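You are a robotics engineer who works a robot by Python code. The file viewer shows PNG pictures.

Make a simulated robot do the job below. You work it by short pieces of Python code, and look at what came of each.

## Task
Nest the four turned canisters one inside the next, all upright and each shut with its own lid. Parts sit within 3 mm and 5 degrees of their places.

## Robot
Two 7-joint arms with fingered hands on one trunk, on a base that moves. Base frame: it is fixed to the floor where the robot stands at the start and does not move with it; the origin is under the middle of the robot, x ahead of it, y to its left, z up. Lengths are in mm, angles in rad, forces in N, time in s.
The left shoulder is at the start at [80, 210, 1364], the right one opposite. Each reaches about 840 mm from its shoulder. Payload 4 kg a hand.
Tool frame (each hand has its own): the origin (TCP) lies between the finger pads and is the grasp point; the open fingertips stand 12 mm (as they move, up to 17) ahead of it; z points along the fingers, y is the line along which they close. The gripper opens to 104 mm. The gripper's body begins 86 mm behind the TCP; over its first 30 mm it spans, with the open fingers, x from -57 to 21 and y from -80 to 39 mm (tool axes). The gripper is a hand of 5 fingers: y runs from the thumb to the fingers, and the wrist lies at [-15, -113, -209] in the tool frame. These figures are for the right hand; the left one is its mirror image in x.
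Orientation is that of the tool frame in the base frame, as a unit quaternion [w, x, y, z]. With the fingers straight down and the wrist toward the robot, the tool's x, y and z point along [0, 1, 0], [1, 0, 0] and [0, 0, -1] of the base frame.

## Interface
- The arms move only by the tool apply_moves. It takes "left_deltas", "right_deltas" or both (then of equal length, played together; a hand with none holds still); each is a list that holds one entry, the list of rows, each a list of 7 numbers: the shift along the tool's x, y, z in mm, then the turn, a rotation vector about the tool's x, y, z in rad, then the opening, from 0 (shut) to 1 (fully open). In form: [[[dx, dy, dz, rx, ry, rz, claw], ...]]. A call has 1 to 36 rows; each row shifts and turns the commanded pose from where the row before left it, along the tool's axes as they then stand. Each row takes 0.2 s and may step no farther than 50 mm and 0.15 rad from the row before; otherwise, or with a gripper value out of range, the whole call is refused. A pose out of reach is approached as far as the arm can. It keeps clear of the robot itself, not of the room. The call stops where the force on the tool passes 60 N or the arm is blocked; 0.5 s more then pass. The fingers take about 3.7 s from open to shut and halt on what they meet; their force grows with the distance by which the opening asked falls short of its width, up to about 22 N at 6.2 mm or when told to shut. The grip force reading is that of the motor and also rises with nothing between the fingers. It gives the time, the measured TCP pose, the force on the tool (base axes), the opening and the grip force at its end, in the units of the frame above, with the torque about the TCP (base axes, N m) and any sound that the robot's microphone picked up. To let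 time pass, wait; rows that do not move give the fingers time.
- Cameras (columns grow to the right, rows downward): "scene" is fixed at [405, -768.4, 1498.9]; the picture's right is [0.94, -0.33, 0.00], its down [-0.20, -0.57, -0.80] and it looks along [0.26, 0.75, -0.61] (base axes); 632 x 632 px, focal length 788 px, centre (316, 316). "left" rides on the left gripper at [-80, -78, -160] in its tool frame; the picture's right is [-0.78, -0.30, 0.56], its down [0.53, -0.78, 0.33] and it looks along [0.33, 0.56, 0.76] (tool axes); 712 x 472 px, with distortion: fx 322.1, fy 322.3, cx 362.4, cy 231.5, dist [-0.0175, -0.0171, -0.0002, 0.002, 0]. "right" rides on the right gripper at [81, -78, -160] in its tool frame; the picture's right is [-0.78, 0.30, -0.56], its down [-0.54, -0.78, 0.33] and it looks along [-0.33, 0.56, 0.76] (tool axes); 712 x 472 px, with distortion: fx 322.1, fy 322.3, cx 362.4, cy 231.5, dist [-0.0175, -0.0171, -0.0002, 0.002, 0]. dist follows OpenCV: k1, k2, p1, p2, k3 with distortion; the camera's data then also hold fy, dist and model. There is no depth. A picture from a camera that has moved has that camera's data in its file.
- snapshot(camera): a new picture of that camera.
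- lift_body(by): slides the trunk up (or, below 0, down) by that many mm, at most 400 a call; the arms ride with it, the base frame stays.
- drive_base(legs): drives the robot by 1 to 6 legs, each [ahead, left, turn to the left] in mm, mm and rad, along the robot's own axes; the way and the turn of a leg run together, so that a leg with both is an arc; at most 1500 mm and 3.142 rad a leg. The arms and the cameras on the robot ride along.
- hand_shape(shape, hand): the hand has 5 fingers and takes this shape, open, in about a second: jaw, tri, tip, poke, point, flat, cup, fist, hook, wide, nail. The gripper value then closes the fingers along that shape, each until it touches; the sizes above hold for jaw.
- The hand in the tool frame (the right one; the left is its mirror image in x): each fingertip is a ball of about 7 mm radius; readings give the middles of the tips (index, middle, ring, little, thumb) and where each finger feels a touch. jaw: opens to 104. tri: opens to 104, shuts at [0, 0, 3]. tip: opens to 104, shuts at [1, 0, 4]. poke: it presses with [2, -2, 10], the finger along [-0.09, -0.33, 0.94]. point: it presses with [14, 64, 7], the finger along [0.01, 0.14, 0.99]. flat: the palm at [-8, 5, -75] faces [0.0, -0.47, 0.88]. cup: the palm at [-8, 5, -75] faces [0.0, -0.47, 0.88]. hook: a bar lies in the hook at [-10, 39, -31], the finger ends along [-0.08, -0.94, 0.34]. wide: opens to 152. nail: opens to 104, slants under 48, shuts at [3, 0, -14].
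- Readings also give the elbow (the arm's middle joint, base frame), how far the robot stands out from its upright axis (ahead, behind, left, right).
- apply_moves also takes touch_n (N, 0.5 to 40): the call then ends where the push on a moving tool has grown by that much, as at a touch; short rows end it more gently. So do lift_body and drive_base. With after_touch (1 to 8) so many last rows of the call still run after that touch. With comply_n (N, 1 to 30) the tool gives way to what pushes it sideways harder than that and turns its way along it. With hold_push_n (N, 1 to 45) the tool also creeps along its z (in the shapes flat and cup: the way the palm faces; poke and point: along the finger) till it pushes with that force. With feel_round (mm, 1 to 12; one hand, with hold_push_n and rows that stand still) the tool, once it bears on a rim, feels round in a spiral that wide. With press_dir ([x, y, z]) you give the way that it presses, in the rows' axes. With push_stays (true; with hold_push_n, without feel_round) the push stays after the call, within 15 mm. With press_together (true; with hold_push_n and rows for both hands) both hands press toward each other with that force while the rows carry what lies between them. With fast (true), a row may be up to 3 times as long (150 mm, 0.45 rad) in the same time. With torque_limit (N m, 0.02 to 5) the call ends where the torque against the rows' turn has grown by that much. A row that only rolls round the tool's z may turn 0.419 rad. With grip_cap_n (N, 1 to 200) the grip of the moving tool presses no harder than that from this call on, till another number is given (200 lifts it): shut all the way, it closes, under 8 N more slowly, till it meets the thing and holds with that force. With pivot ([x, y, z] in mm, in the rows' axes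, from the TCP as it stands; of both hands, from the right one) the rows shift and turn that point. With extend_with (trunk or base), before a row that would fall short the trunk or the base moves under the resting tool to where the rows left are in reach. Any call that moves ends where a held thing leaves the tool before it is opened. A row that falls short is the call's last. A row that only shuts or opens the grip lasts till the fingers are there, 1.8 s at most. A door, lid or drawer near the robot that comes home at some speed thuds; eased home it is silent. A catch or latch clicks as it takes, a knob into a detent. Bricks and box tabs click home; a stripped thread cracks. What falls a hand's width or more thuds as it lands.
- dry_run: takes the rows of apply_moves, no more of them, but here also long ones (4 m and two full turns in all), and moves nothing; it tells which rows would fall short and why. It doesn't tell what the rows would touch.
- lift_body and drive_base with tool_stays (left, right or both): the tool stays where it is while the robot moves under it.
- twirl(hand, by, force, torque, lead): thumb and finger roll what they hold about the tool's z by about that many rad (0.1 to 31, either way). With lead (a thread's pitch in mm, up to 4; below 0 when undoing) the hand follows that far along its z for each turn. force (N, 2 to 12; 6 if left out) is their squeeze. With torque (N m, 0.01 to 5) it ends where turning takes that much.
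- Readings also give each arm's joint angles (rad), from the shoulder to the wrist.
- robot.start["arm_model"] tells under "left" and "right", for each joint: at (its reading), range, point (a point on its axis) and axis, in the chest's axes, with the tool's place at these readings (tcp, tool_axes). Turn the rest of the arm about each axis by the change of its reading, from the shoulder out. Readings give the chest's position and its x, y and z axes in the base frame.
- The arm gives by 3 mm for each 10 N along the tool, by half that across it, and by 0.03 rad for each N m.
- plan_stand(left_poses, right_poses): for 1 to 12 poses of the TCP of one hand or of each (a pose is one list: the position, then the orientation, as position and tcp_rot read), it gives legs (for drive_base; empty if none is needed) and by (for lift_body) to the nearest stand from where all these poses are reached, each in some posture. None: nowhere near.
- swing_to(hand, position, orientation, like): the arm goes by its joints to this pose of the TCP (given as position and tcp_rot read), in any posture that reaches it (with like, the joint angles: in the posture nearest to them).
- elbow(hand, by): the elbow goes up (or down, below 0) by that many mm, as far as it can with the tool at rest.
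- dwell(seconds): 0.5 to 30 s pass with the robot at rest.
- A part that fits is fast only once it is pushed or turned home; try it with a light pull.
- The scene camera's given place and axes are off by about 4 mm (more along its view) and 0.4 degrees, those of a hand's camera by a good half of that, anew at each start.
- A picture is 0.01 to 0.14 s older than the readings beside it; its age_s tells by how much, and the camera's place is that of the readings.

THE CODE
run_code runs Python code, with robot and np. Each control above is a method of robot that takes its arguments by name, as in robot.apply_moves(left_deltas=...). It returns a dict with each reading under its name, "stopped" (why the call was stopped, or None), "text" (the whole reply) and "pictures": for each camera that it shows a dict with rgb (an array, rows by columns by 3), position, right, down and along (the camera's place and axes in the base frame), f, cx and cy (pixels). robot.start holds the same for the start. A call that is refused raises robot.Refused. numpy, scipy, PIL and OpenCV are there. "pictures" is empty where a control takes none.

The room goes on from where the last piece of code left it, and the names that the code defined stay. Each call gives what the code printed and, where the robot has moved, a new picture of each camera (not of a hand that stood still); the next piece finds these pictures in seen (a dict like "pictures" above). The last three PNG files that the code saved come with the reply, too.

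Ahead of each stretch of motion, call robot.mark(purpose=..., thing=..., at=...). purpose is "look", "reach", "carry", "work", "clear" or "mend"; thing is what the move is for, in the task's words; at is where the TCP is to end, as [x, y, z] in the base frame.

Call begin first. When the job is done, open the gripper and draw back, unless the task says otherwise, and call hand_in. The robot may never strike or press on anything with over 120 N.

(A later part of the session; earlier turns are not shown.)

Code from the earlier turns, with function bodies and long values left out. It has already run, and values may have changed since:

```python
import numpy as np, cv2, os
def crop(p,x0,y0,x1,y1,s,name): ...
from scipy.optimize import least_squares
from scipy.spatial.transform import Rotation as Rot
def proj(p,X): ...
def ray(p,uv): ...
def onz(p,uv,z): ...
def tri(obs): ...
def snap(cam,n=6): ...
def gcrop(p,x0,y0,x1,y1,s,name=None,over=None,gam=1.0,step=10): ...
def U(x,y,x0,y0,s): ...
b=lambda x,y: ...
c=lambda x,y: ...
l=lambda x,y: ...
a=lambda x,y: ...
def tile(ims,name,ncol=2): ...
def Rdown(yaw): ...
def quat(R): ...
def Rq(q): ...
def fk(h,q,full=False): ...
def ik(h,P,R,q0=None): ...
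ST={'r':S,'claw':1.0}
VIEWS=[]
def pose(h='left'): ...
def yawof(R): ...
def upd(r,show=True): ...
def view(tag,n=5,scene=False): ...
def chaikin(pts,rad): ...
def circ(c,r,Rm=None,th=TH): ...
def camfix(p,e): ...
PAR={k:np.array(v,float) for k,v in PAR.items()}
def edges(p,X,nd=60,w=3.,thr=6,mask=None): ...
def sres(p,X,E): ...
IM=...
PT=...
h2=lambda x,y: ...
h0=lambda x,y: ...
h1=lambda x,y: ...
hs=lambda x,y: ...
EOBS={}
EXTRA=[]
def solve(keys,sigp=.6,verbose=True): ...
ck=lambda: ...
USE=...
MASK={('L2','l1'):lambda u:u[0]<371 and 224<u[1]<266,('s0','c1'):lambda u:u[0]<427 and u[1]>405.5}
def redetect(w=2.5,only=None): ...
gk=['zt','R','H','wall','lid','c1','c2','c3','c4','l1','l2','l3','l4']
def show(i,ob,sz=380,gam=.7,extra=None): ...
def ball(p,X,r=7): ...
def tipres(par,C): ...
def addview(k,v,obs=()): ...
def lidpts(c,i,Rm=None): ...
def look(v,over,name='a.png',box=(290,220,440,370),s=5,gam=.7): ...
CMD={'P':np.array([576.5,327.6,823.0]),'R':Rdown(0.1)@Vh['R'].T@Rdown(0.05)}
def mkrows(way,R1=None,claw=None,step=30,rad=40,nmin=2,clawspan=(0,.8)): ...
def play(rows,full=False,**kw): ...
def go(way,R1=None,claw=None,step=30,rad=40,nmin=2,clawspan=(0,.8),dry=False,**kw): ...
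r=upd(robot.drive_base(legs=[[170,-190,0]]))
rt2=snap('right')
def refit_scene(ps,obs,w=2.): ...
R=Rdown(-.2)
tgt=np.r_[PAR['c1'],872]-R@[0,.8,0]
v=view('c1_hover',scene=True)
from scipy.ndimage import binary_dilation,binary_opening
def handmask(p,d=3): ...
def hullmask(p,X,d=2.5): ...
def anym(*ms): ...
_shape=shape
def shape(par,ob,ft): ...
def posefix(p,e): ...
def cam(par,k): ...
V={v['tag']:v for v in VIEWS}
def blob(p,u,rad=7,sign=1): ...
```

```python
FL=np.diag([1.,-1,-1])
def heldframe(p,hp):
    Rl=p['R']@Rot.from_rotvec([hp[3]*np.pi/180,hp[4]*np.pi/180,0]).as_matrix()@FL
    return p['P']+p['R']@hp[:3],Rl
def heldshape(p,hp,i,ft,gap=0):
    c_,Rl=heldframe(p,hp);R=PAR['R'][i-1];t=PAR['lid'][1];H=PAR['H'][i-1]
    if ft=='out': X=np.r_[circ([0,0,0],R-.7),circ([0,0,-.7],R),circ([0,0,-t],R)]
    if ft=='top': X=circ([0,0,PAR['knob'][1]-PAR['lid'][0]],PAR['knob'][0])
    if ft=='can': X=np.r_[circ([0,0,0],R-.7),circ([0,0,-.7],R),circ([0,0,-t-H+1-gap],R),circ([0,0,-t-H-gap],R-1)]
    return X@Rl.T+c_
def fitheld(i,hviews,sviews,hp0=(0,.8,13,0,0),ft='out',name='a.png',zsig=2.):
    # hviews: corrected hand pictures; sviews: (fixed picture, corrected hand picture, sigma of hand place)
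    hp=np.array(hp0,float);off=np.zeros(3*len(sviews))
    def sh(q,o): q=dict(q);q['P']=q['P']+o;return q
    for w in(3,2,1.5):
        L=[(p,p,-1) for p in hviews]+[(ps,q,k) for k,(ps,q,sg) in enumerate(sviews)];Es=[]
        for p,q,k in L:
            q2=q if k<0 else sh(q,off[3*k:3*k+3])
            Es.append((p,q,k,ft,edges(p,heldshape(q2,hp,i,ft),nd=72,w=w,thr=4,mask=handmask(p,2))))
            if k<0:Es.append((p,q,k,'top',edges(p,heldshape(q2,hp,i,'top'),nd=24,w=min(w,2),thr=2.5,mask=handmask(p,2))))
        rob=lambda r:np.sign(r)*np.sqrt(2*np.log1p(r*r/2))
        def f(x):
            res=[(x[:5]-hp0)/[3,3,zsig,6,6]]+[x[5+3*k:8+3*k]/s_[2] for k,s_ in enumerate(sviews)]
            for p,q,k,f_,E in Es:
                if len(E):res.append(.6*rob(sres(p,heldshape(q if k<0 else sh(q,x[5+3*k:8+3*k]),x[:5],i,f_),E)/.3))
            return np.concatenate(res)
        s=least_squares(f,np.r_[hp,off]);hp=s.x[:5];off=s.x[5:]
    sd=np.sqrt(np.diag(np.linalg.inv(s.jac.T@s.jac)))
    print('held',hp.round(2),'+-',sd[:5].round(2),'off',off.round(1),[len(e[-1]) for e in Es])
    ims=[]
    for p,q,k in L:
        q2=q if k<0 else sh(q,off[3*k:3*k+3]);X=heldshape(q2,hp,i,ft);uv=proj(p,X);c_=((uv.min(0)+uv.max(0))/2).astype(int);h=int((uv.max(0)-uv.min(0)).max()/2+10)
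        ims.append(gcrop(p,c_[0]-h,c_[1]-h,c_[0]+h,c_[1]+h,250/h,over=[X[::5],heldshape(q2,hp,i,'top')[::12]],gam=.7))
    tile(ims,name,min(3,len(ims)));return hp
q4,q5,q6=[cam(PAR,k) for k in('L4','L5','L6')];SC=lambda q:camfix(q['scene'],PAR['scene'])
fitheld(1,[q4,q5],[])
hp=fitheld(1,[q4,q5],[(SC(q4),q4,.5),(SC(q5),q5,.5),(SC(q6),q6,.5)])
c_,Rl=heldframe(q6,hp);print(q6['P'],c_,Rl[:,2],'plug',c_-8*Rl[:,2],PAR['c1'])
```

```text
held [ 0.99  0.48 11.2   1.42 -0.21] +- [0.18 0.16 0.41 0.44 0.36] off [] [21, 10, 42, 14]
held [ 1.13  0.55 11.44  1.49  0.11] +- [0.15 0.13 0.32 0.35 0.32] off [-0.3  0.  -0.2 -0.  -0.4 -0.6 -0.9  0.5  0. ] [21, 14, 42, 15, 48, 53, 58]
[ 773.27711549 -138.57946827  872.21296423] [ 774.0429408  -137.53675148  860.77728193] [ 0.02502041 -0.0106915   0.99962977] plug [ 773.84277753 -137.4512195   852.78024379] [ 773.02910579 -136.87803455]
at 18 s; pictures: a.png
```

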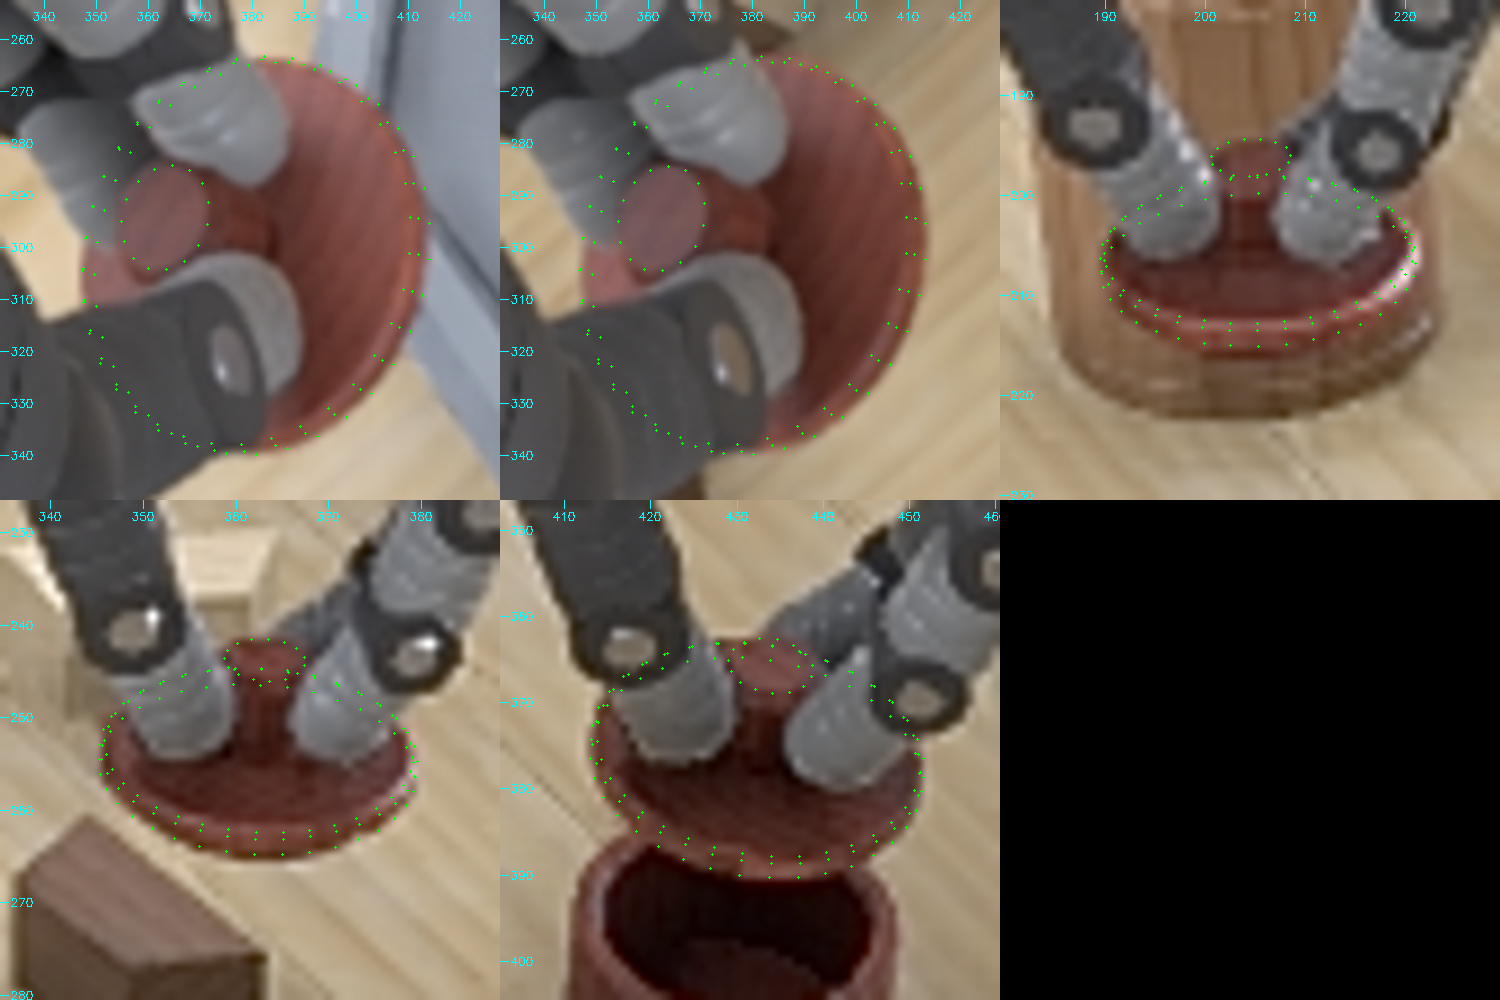

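```python
def align(q,hp,depth,target,frac=1.0):
    # commanded pose that puts the held part's point (depth under the lid top) on target, level
    c_,Rl=heldframe(q,hp);pt=c_-depth*Rl[:,2]
    dR=Rot.from_rotvec(np.cross(Rl[:,2],[0,0,1.])*frac).as_matrix()
    Pn=np.array(target,float)-dR@(pt-q['P'])
    return CMD['P']+Pn-q['P'],dR@CMD['R']
def locate(v,obs,held=None,verbose=True,sig=(1,1,1,3,3,3)):
    p0=camfix(v,PAR['left']);e=np.zeros(6);hm=handmask(p0)
    mk=hm if held is None else anym(hm,hullmask(p0,heldshape(p0,*held)))
    rob=lambda r:np.sign(r)*np.sqrt(2*np.log1p(r*r/2))
    for w in(4,2.5,1.5):
        p=posefix(p0,e);Es=[]
        for ob in obs:
            for ft in(['out','in'] if ob[0]=='c' else ['out']):
                X=shape(PAR,ob,ft);E=edges(p,X,nd=72,w=w,mask=mk)
                if len(E):Es.append((ob,ft,X,E))
        f=lambda x:np.concatenate([x/sig]+[.5*rob(sres(posefix(p0,x),X,E)/(.3 if w<3 else .7)) for _,_,X,E in Es])
        e=least_squares(f,e).x
    q=posefix(p0,e)
    if verbose:print('loc',e.round(1),q['P'].round(1),[(ob,ft,len(E),round(float(np.median(abs(sres(q,X,E)))),2)) for ob,ft,X,E in Es])
    return q
zt=PAR['zt'][0]
Pn,Rn=align(q6,hp,8,[PAR['c1'][0]+.3,PAR['c1'][1]-.1,zt+27+3],.85)
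go([Pn],Rn,step=9)
v=view('c1_near',scene=True)
q=locate(v,['c1','l3'],(hp,1,'out'));c_,Rl=heldframe(q,hp);print('plug',(c_-8*Rl[:,2]).round(1),Rl[:,2].round(3),PAR['c1'])
fitheld(1,[q4,q5],[(SC(q),q,1)],hp0=hp,zsig=.3,name='b.png')
look(v,[],box=(320,220,460,360))
```

```text
t 19.1 P [ 770.6 -137.6  850.5] yaw -0.198 zax [ 0.023 -0.002 -1.   ] F [0.8, 0.4, 0.0] w 8.4 g 15.4 stop None
  cmd [ 771.1 -136.2  850.3] [ 0.021 -0.009 -1.   ] tips [[-8.7, 7.6, 3.3], [9.9, 8.8, 4.7], [-0.4, -11.9, 1.7]] T [0.0, 0.02, -0.01]
   {'left_touch': [[-6.3, 5.1, 2.2], [6.8, 6.0, 4.4], None, None, [1.2, -6.9, 3.5]], "left joints allow a turn about the tool's z of": [1.745, -1.92]}
loc [ 0.1  0.9 -0.1  0.7  0.1 -0.3] [ 770.7 -136.7  850.4] [('c1', 'out', 32, 0.24), ('l3', 'out', 56, 0.47)]
plug [ 771.7 -135.7  831. ] [ 0.003 -0.005  1.   ] [ 773.02910579 -136.87803455]
held [ 1.06  0.5  11.3   1.59 -0.1 ] +- [0.12 0.11 0.24 0.4  0.33] off [-0.4  0.6  0.3] [21, 12, 42, 14, 55]
at 19 s; pictures: scene, left, b.png, a.png
```

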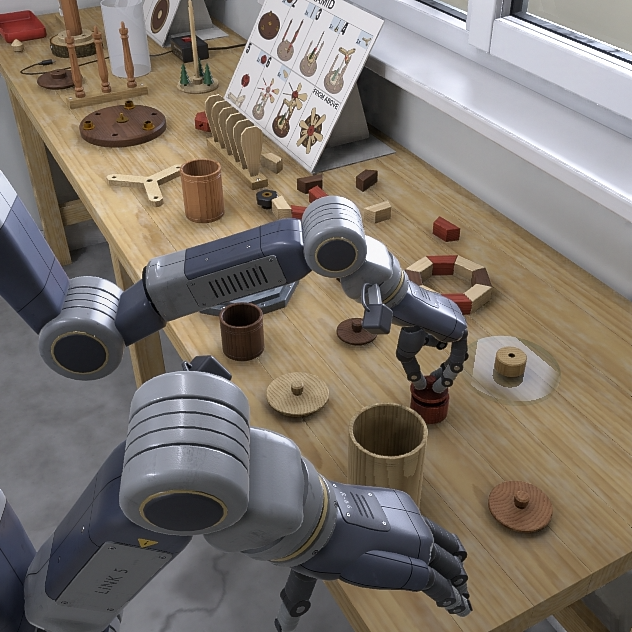

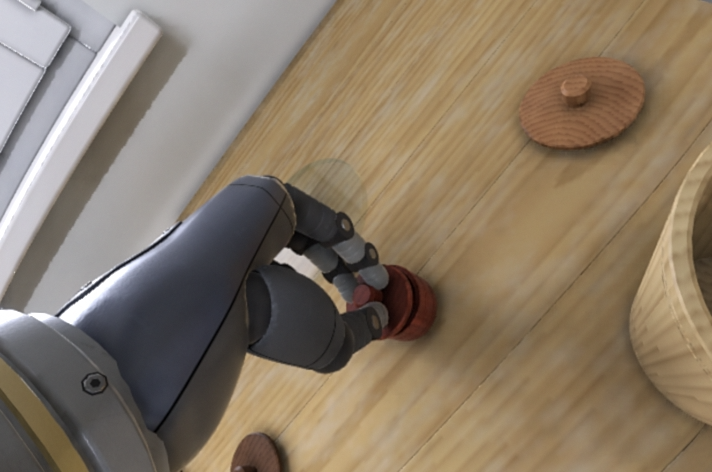

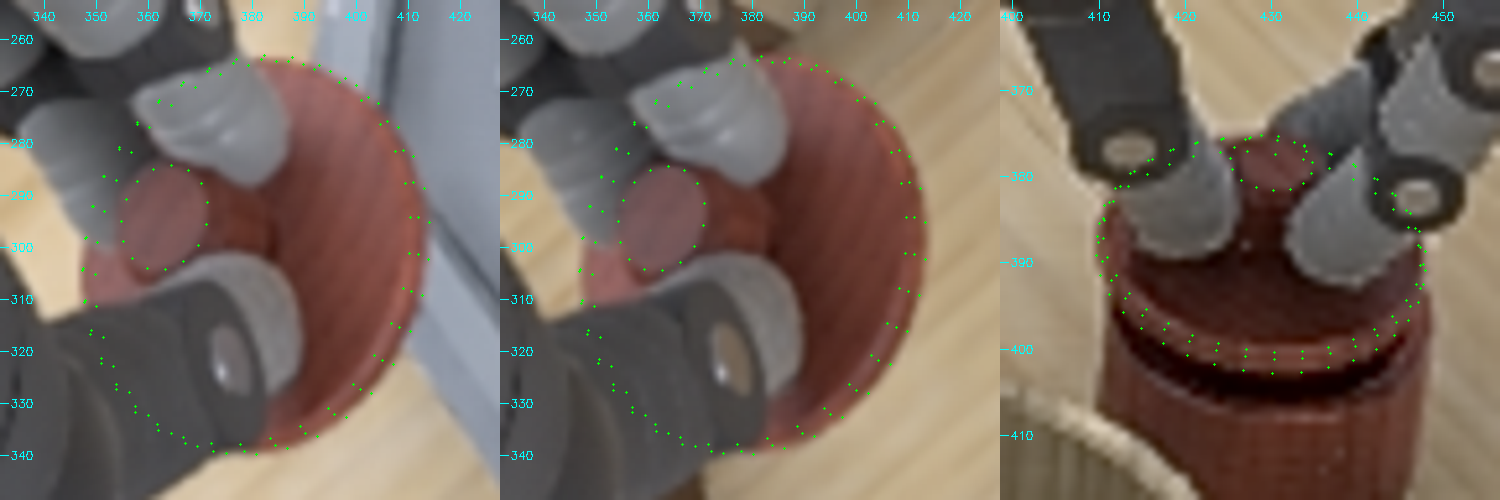

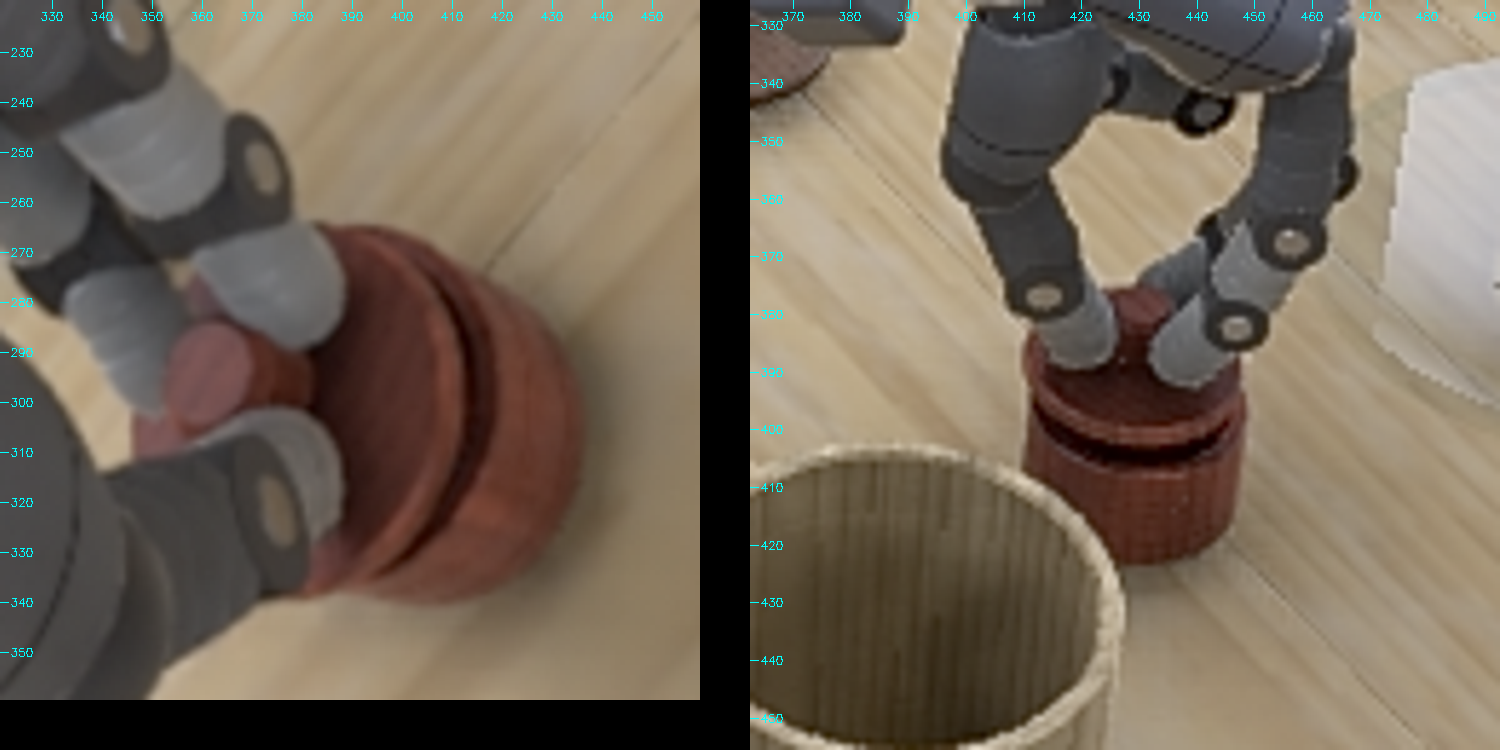

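```python
def wrow(d,claw=None): return [*(CMD['R'].T@np.array(d,float)),0,0,0,ST['claw'] if claw is None else claw]
rows=[wrow([1.4,-1.5,-1.0])]+[wrow([0,0,-1.2])]*8
r=play(rows,touch_n=3)
v=view('c1_touch',scene=True)
q=locate(v,['c1','l3'],(hp,1,'out'));c_,Rl=heldframe(q,hp);print('plug',(c_-8*Rl[:,2]).round(1),Rl[:,2].round(3),PAR['c1'])
look(v,[],box=(320,220,460,360))
```

```text
t 21.3 P [ 772.9 -138.   845.4] yaw -0.198 zax [ 0.023 -0.002 -1.   ] F [1.1, 0.2, 1.1] w 8.4 g 14.7 stop stopped in row 8 (left hand): the force on the tool changed by as much as was asked; the commanded pose now lies on the row's line, as far along as the tool got
  cmd [ 772.5 -137.7  839.7] [ 0.021 -0.009 -1.   ] tips [[-7.3, 7.7, 2.9], [9.9, 8.8, 4.7], [-0.4, -11.9, 1.7]] T [0.04, -0.02, 0.01]
   {'left_touch': [[-4.4, 5.0, 3.2], [6.6, 5.8, 3.8], None, None, [1.9, -7.1, 2.0]], "left joints allow a turn about the tool's z of": [1.745, -1.745], 'stopped in row 8 (left hand)': "the force on the tool changed by as much as was asked; the commanded pose now lies on the row's line, as far along as the tool got"}
loc [ 0.4 -1.1 -2.6 -1.1 -0.8  1.3] [ 773.3 -139.1  842.8] [('c1', 'out', 27, 0.44), ('l3', 'out', 56, 0.41)]
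plug [ 774.3 -138.1  823.4] [ 0.002 -0.004  1.   ] [ 773.02910579 -136.87803455]
at 21 s; pictures: scene, left, a.png
```

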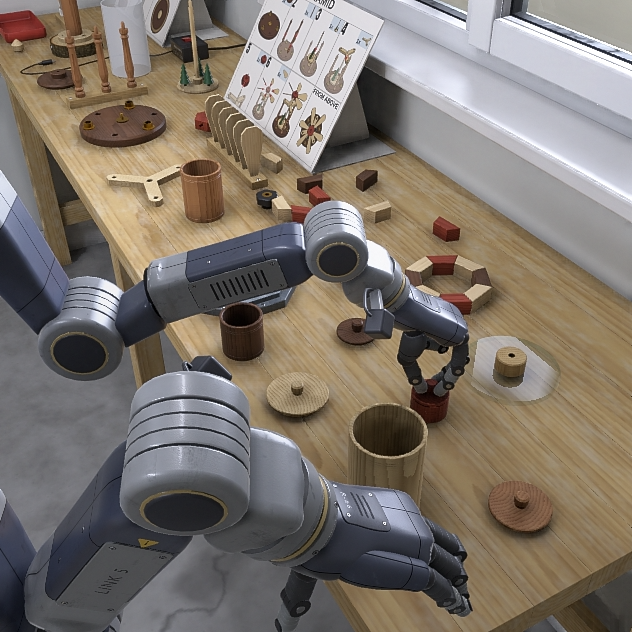

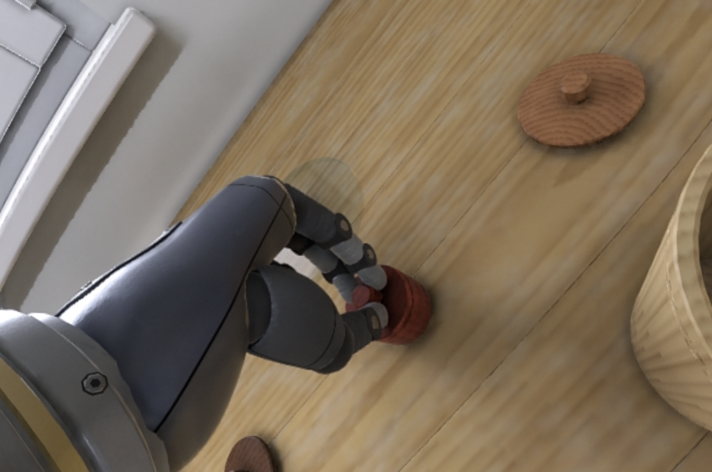

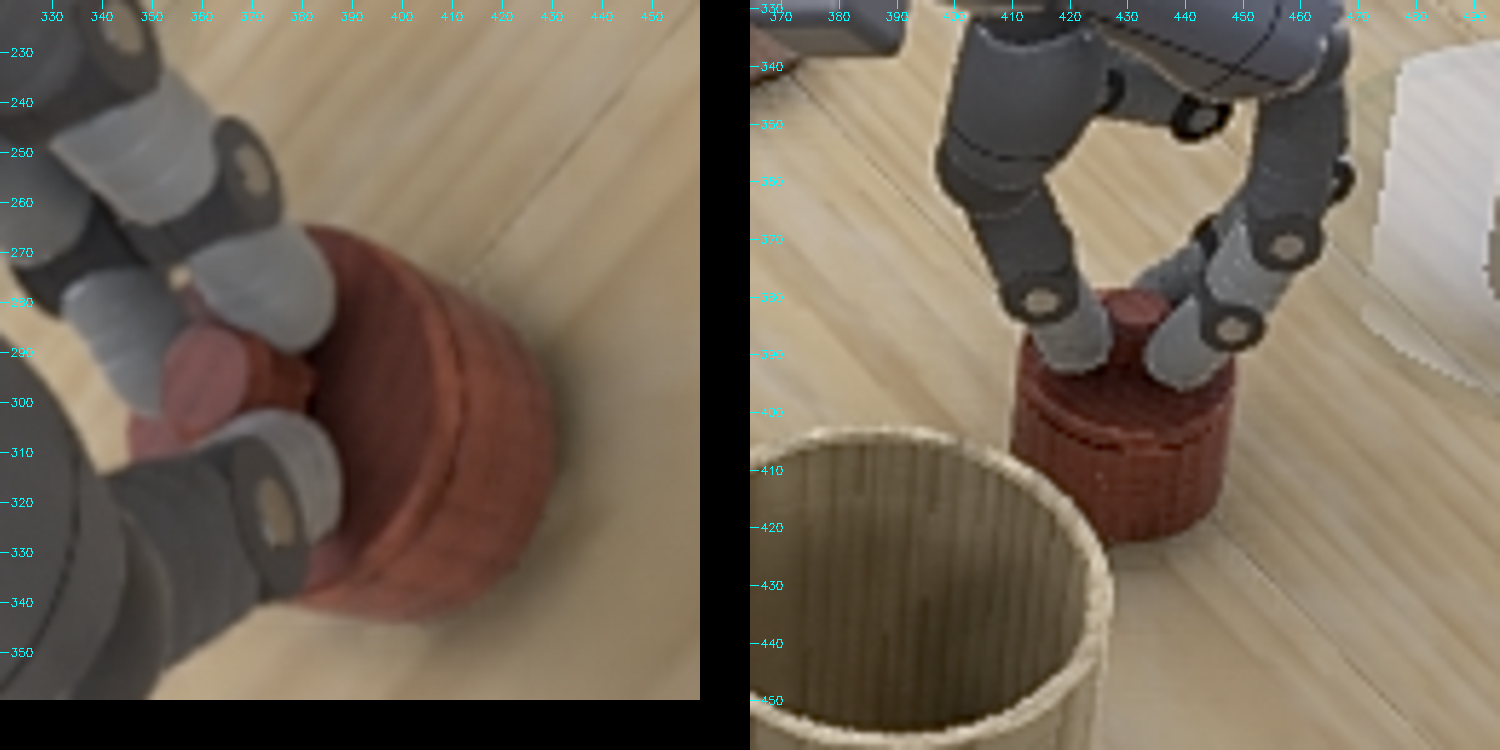

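```python
robot.mark(purpose='work',thing='press the red lid home',at=[772.6,-137.8,842.5])
r=play([[0,0,0,0,0,0,0]]*6,hold_push_n=18,full=True)
v=view('c1_pressed',scene=True)
look(v,[],box=(320,220,460,360))
```

```text
t 22.6 P [ 773.1 -138.   843.1] yaw -0.197 zax [ 0.026 -0.007 -1.   ] F [-4.3, 2.7, 17.9] w 8.4 g 15.7 stop None
  cmd [ 772.9 -138.   845.4] [ 0.021 -0.009 -1.   ] tips [[-8.7, 8.6, 3.1], [9.5, 9.2, 3.6], [-0.5, -13.0, 1.8]] T [-0.01, 0.22, 0.02]
   {'left_mean force': [-2.87, 1.52, 13.08], 'left_touch': [[-5.1, 5.0, 3.3], [5.5, 6.3, 3.7], None, None, [-0.8, -11.2, 5.5]], 'right_mean force': [0.27, -0.11, -0.21], "left joints allow a turn about the tool's z of": [1.745, -1.745], 'heard': 'snap'}
time: 22.6
left_position: [773.1, -138.0, 843.1]
left_tcp_rot: [0.011, 0.773, 0.634, 0.008]
left_wrist_force: [-4.3, 2.7, 17.9]
left_mean force: [-2.87, 1.52, 13.08]
left_torque: [-0.01, 0.22, 0.02]
left_gripper_width: 8.4
left_finger_force: 15.7
left_shape: tri
left_fingertips: [[-8.7, 8.6, 3.1], [9.5, 9.2, 3.6], [24.4, -4.3, -64.5], [36.6, -5.1, -70.4], [-0.5, -13.0, 1.8]]
left_touch: [[-5.1, 5.0, 3.3], [5.5, 6.3, 3.7], -, -, [-0.8, -11.2, 5.5]]
left_joint angles: [-0.236, 0.555, -0.045, 1.293, -0.033, -1.176, 0.093]
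left_elbow: [386.8, -17.9, 948.5]
right_position: [549.6, -457.5, 976.1]
right_tcp_rot: [0.0, 0.708, 0.706, 0.001]
right_wrist_force: [-0.7, 1.1, 0.8]
right_mean force: [0.27, -0.11, -0.21]
right_torque: [-0.01, -0.02, 0.0]
right_gripper_width: 103.8
right_finger_force: 0.1
right_shape: jaw
right_fingertips: [[5.7, 58.2, 2.9], [-10.8, 59.4, 4.2], [-28.1, 59.1, -0.1], [-43.6, 57.5, -19.0], [0.0, -59.2, 2.1]]
right_joint angles: [-0.197, 0.314, 0.574, 2.33, 0.08, -1.997, -0.353]
right_elbow: [322.6, -384.3, 923.9]
left joints allow a turn about the tool's z of: [1.745, -1.745]
trunk travel left (down, up): [-588.0, 252.0]
robot x, y, heading: [173.8, -196.0, -0.004]
stands out: [655.0, 270.0, 288.0, 322.0]
chest position: [170.6, -196.7, 1212.5]
chest axes: [[1.0, -0.0035, 0.0004], [0.0035, 1.0, 0.0001], [-0.0004, -0.0001, 1.0]]
heard: snap
at 23 s; pictures: scene, a.png
```

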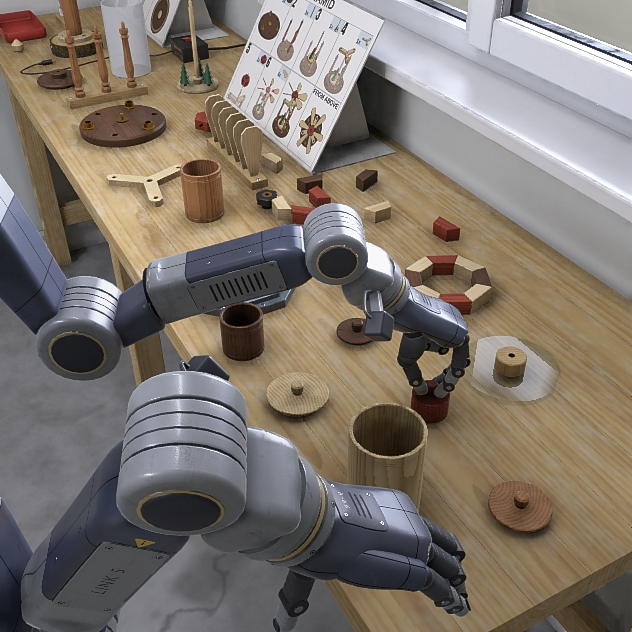

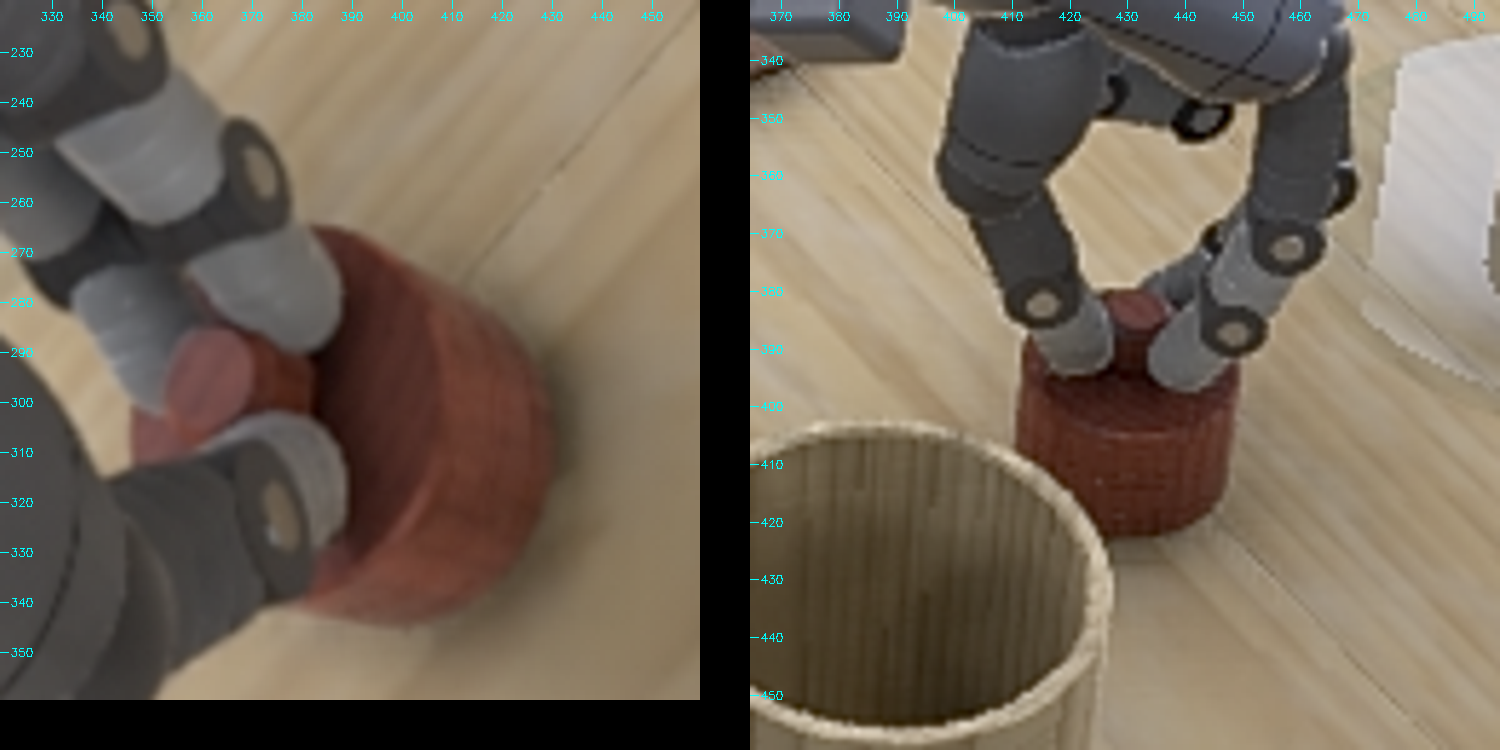

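```python
robot.mark(purpose='carry',thing='shut red canister into the dark canister',at=[586,61,862])
go([CMD['P']+[0,0,30]],step=12)
v=view('c1_lift',scene=True)
q=locate(v,['l2','l3'])
hp=fitheld(1,[q],[(SC(q),q,.7)],hp0=hp,ft='can',zsig=1.)
refit_scene(v['scene'],['c2','c3','l2']);
```

```text
t 23.9 P [ 773.7 -138.6  862.8] yaw -0.197 zax [ 0.019 -0.005 -1.   ] F [0.6, 0.0, -0.7] w 7.7 g 15.1 stop None
  cmd [ 773.1 -138.   873.1] [ 0.021 -0.009 -1.   ] tips [[-8.7, 8.6, 3.1], [8.8, 9.1, 4.1], [-0.6, -12.3, 2.1]] T [0.03, 0.01, -0.02]
   {'left_touch': [[-6.2, 5.2, 2.9], [4.9, 6.8, 4.4], None, None, [-1.0, -6.6, 1.7]], "left joints allow a turn about the tool's z of": [1.745, -1.92]}
loc [ 0.2  0.7 -1.1  0.7  0.3  0.7] [ 773.9 -137.9  861.7] [('l2', 'out', 31, 0.12), ('l3', 'out', 58, 0.35)]
held [-0.03 -1.38 10.82  2.33  0.03] +- [0.21 0.21 0.45 0.28 0.25] off [ 0.  -0.2 -0.1] [43, 20, 59]
c2 [586.1  61.4] shift [0.  0.1] inl 72 / 96
c3 [618.4 442.7] shift [-0.  0.] inl 69 / 96
l2 [744.5  36.4] shift [-0.  -0.3] inl 39 / 48
at 24 s; pictures: scene, left, a.png
```

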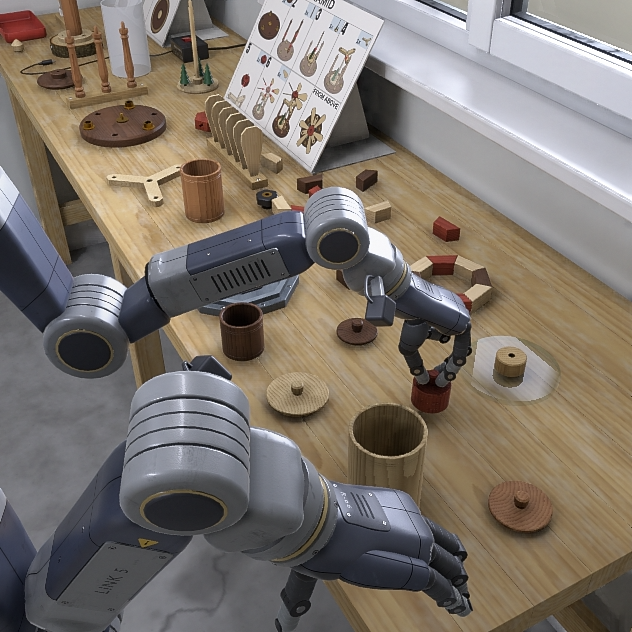

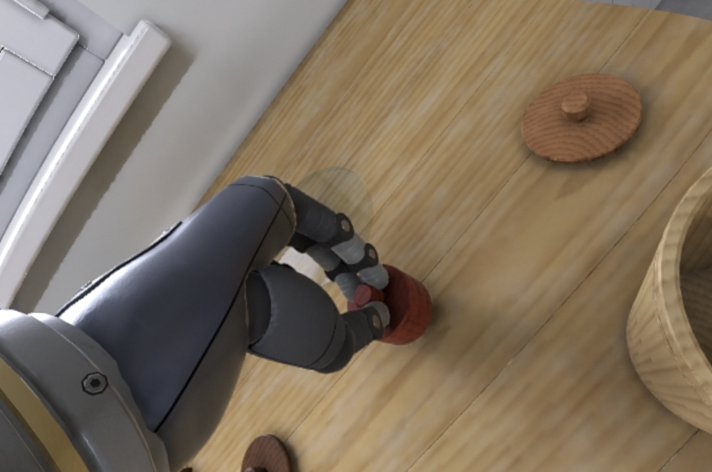

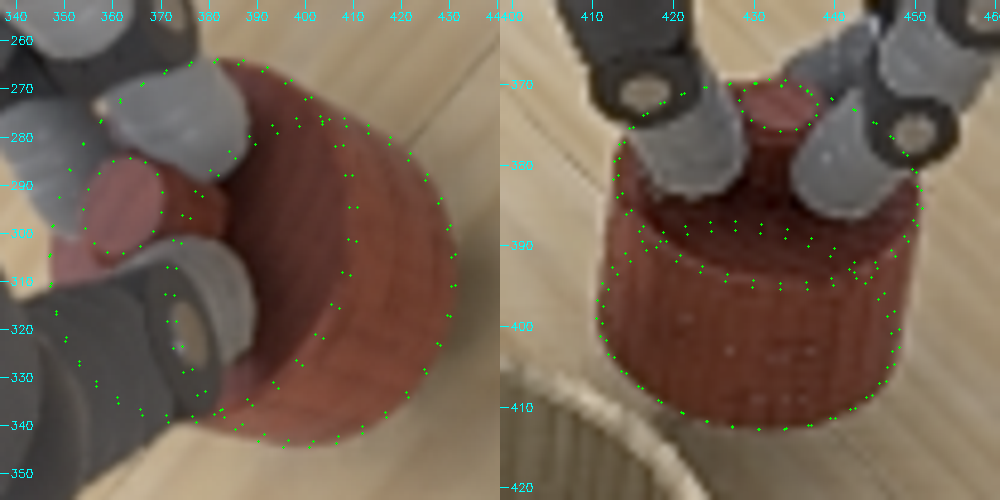

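```python
for w in VIEWS:
    print(w['tag'],(w['R'].T@(w['position']-w['P'])).round(1),(w['R'].T@w['along']).round(4),(w['R'].T@w['right']).round(4))
print(robot.snapshot(camera='left').keys())
print(ST['r']['pictures'].keys(),[ (k,x['position']) for k,x in ST['r']['pictures'].items()],v['position'])
```

```text
start [ -83.6  -76.6 -158.9] [0.3346 0.554  0.7623] [-0.7762 -0.2966  0.5563]
tri [ -83.7  -76.4 -158.9] [0.335  0.5533 0.7626] [-0.7761 -0.2968  0.5563]
low [ -83.5  -77.6 -158.6] [0.3348 0.5545 0.7619] [-0.7756 -0.297   0.557 ]
l1_hover [ -81.8  -77.2 -157. ] [0.3331 0.5551 0.7621] [-0.7764 -0.297   0.5558]
l1_near [ -83.   -78.3 -159.1] [0.3328 0.5574 0.7605] [-0.7754 -0.2971  0.5572]
l1_grip [ -82.2  -75.3 -157.6] [0.3329 0.557  0.761 ] [-0.775  -0.2979  0.5572]
l1_up [ -80.2  -75.9 -158.4] [0.3321 0.556  0.762 ] [-0.7772 -0.2964  0.5551]
drove [ -81.   -75.9 -158.2] [0.3338 0.5555 0.7616] [-0.7755 -0.2975  0.5569]
c1_hover [ -80.6  -77.1 -158.9] [0.3328 0.5558 0.7618] [-0.7768 -0.2963  0.5556]
c1_near [ -80.1  -76.2 -158.9] [0.3324 0.5544 0.763 ] [-0.7776 -0.2967  0.5543]
c1_touch [ -80.5  -76.9 -159.5] [0.3333 0.5542 0.7628] [-0.7773 -0.2963  0.5549]
c1_pressed [ -82.6  -76.3 -158.9] [0.334  0.5565 0.7608] [-0.7763 -0.2952  0.5568]
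c1_lift [ -82.6  -78.2 -158.7] [0.3348 0.5571 0.76  ] [-0.7749 -0.2961  0.5584]
dict_keys(['stopped', 'text', 'taken', 'pictures'])
dict_keys([]) [] [ 677.8 -203.6 1020. ]
at 24 s; pictures: none, as the robot has not moved
```

```python
MP=np.array([-81,-77.4,-159.3]);B=np.mean([w['R'].T@np.stack([w['right'],w['down'],w['along']],1) for w in VIEWS],0);u_,_,vt=np.linalg.svd(B);MR=u_@vt
def rigid(w):
    if w.get('rigid'):return w
    Bc=np.stack([w['right'],w['down'],w['along']],1);u_,_,vt=np.linalg.svd(Bc@MR.T+w['R']);R=u_@vt
    P=(w['P']+w['position']-R@MP)/2
    w.update(P=P,R=R,position=P+R@MP,rigid=True);w['right'],w['down'],w['along']=(R@MR).T;return w
for w in VIEWS:rigid(w)
_view=view
def view(tag,n=5,scene=True): return rigid(_view(tag,n,scene))
V={w['tag']:w for w in VIEWS}
TIPO=[(V['l1_hover'],[[-8.7,26.9,4.3],[8.8,26.9,4.2]],[[366.6,251.7],[345.6,265.6]]),(V['l1_near'],[[-8.7,22.,4.2],[8.8,21.5,4.0]],[[369.2,260.0],[348.2,273.4]])]
def tipres(par,C):
    return np.concatenate([((proj(camfix(p,par['left']),p['P']+np.array(t)@p['R'].T)-u)/.9).ravel() for p,t,u in TIPO])
EXTRA[:]=[tipres]
addview('L7',V['c1_lift'],['l3','l2'])
solve(gk+['knob']+ck(),verbose=False);redetect(3,only=['L7']);solve(['vL7'],verbose=False);redetect(1.5)
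solve(gk+['knob']+ck());print(tipres(PAR,None).round(1));zt=PAR['zt'][0]
q4,q5,q6,q=[cam(PAR,k) for k in('L4','L5','L6','L7')]
hp0=fitheld(1,[q4,q5],[(SC(q4),q4,.5),(SC(q5),q5,.5),(SC(q6),q6,.5)],name='b.png')
hp=fitheld(1,[q],[(SC(q),q,.5)],hp0=hp0,ft='can',zsig=1.)
```

```text
zt [800.7] +- [1.6]
R [23.3 28.9 33.6 39.5] +- [0.1 0.1 0.1 0.1]
H [ 27.1  57.7  89.4 120.1] +- [0.2 0.3 0.5 0.4]
wall [3.9] +- [0.1]
lid [8.1 3.3] +- [0.3 0.2]
c1 [ 772.6 -138.1] +- [1.2 0.7]
c2 [585.7  60.3] +- [1.  0.8]
c3 [618.4 441.5] +- [1.2 1.5]
c4 [ 658.8 -257.2] +- [1.1 0.7]
l1 [577.5 327.3] +- [1.1 1. ]
l2 [744.2  35.6] +- [1.1 0.8]
l3 [ 800.  -310.3] +- [1.3 0.8]
l4 [625.9 -58.2] +- [1.1 0.7]
knob [ 5.8 23.4] +- [0.1 0.4]
scene [-0.3  1.7  0.5 -0.9 -0.6  3.2] +- [1.5 1.4 1.7 1.2 1.3 1.1]
left [ 1.1 -0.7  1.9  3.3 -0.   0.4] +- [0.4 0.4 1.8 1.5 1.6 1.4]
right [ 0.3  1.2 -3.1  4.8 -1.5  2.2] +- [1.2 0.9 1.4 1.6 1.6 1.6]
vs0 [-0.  0.  0. -0. -0.  0.] +- [0. 0. 0. 0. 0. 0.]
vL0 [-0.3  0.1  0.   0.2 -0.3 -0.1] +- [0.3 0.3 0.3 0.6 0.6 0.5]
vL1 [-0.3 -0.2  0.  -0.1 -0.3 -0.4] +- [0.2 0.2 0.3 0.6 0.6 0.5]
vL2 [ 0.3 -0.1 -0.1 -0.2 -0.  -0.1] +- [0.2 0.2 0.3 0.9 0.9 0.7]
vR0 [-0.1  0.3 -0.2  0.4 -0.5  0.7] +- [0.3 0.3 0.3 0.7 0.7 0.7]
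vR1 [ 0.2  0.1 -0.3  0.9  0.4 -0.1] +- [0.3 0.3 0.3 0.7 0.7 0.7]
vL3 [ 0.1  0.3 -0.  -0.2  0.   0.1] +- [0.2 0.2 0.2 0.9 1.  0.8]
vL4 [ 0.4 -0.4  0.3 -0.4 -0.3 -0.6] +- [0.2 0.2 0.3 0.7 0.7 0.5]
vL5 [-0.  -0.  -0.  -0.2 -0.1 -0.3] +- [0.2 0.2 0.2 0.7 0.8 0.5]
vL6 [ 0.   0.4  0.   0.3 -0.   0.7] +- [0.2 0.2 0.2 0.6 0.9 0.5]
vR2 [-0.1 -0.3  0.4 -0.3 -0.2 -0.2] +- [0.3 0.3 0.3 0.7 0.7 0.9]
vL7 [-0.1  0.2 -0.3  0.5  0.1  0.2] +- [0.2 0.3 0.2 0.7 0.9 0.5]
[ 0.3  0.9  0.3  0.7 -0.1 -1.3 -0.3 -0.3]
held [-0.38 -0.85 11.67  1.46  0.2 ] +- [0.15 0.13 0.31 0.34 0.27] off [-0.4  0.1 -0.1  0.  -0.3 -0.5 -0.  -0.  -0. ] [21, 12, 42, 13, 48, 54, 59]
held [-0.14 -0.96 11.55  2.36  0.  ] +- [0.2  0.2  0.43 0.27 0.25] off [ 0.  -0.2 -0.1] [43, 19, 59]
at 24 s; pictures: b.png, a.png
```

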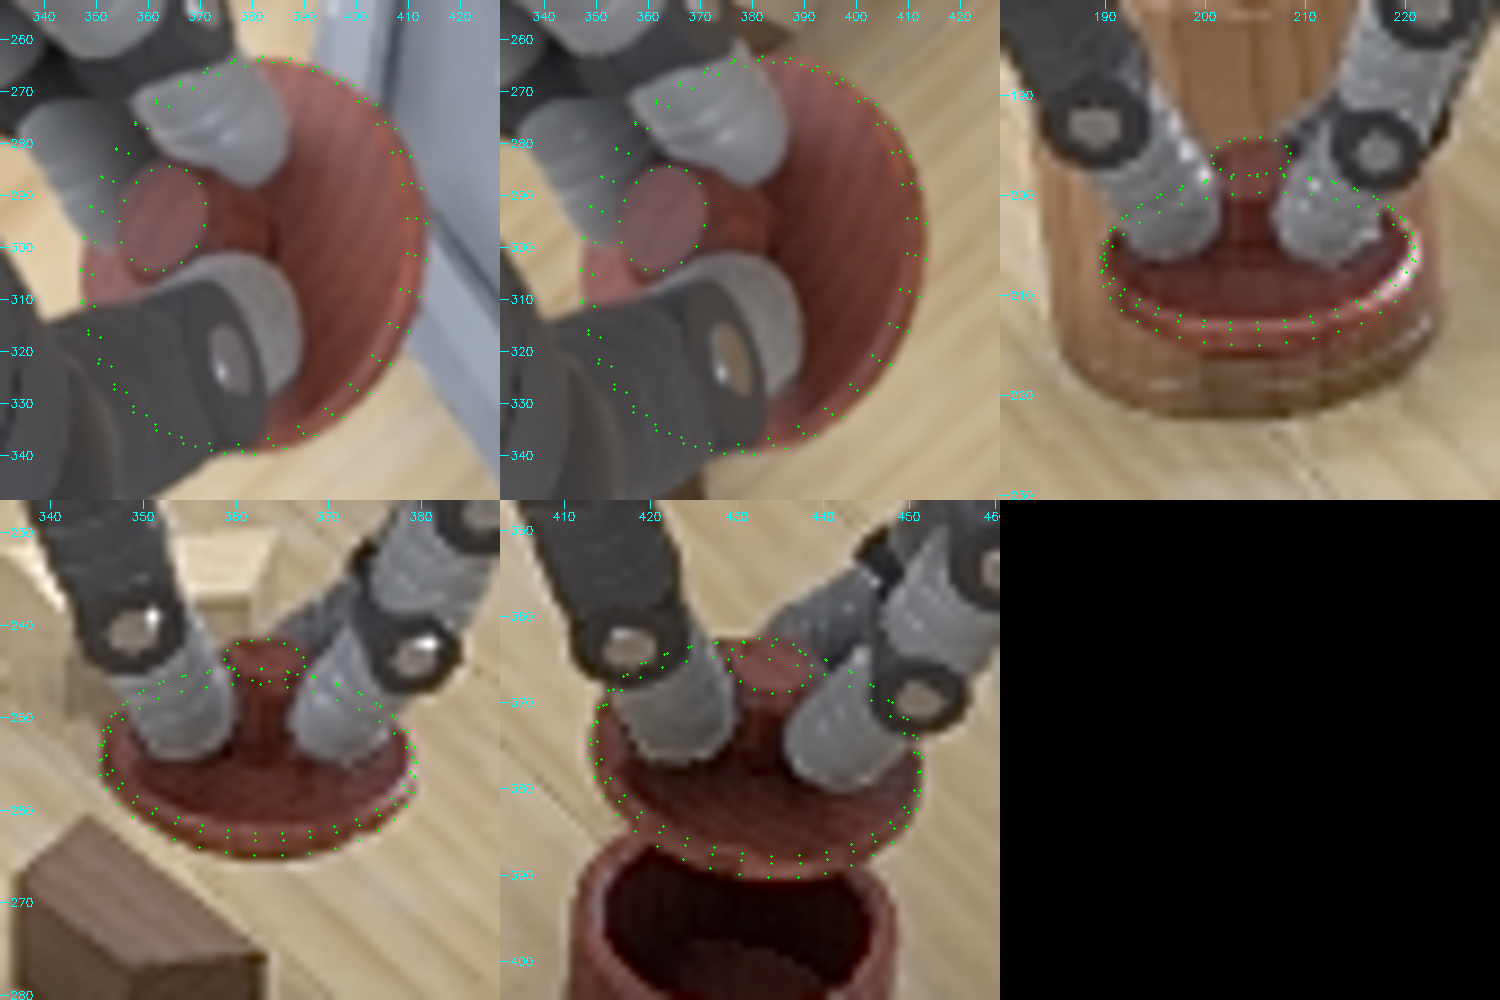

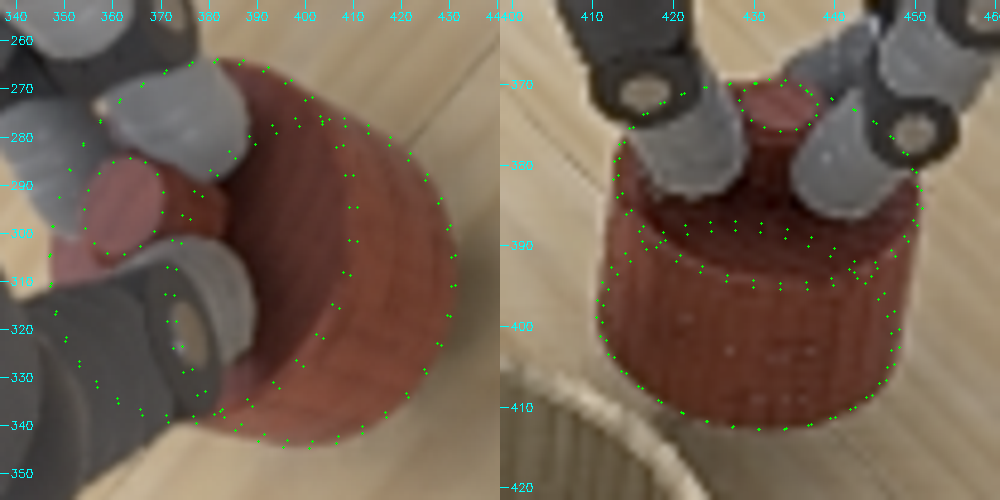

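```python
CMD['P']=np.array([773.4,-138.3,862.3])
def placepose(hp,depth,target,yaw):
    Rt=Rot.from_rotvec([hp[3]*np.pi/180,hp[4]*np.pi/180,0]).as_matrix();R=Rdown(yaw)@Rt.T
    return np.array(target,float)+[0,0,depth]-R@hp[:3],R
def report(q,hp,depth,ob):
    c_,Rl=heldframe(q,hp);pt=c_-depth*Rl[:,2];i=int(ob[1])-1
    d=pt-np.r_[PAR[ob],zt+PAR['H'][i]];print('point - rim centre',d.round(1),'up',Rl[:,2].round(3),'hand-cmd',(q['P']-CMD['P']).round(1));return d
D1=PAR['H'][0]+PAR['lid'][1]
Pn,Rn=placepose(hp,D1,[*PAR['c2'],zt+PAR['H'][1]+7],.08)
go([CMD['P']+[-25,25,60],Pn+[8,-8,28],Pn],Rn,step=32,rad=50)
v=view('c2_hover')
q=locate(v,['c2','l2','l4'],(hp,1,'can'));d=report(q,hp,D1,'c2')
fitheld(1,[cam(PAR,'L7')],[(SC(q),q,1)],hp0=hp,ft='can',zsig=.3,name='b.png')
look(v,[],box=(320,220,480,380))
```

```text
t 27.2 P [585.4  60.7 908.8] yaw 0.075 zax [ 0.038  0.006 -0.999] F [0.2, 0.2, 0.0] w 8.6 g 15.4 stop None
  cmd [586.2  60.5 907.4] [ 0.041  0.003 -0.999] tips [[-8.7, 8.6, 3.1], [8.4, 8.8, 4.2], [0.0, -12.1, 2.8]] T [-0.02, -0.01, 0.02]
   {'left_touch': [[-5.5, 5.4, 3.7], [6.4, 6.3, 3.8], None, None, [0.6, -6.8, 1.8]], "left joints allow a turn about the tool's z of": [1.047, -1.222]}
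loc [ 0.7  0.9  0.1 -1.1  2.1  0.2] [586.6  61.1 908.7] [('c2', 'out', 47, 0.13), ('c2', 'in', 37, 0.24), ('l2', 'out', 70, 0.1), ('l4', 'out', 69, 0.33)]
point - rim centre [0.2 0.7 8.3] up [ 0.005 -0.     1.   ] hand-cmd [0.4 0.7 1.3]
held [-0.12 -0.93 11.58  2.49 -0.05] +- [0.13 0.14 0.26 0.26 0.24] off [-0.3 -0.6 -0.9] [43, 17, 35]
at 27 s; pictures: scene, left, b.png, a.png
```

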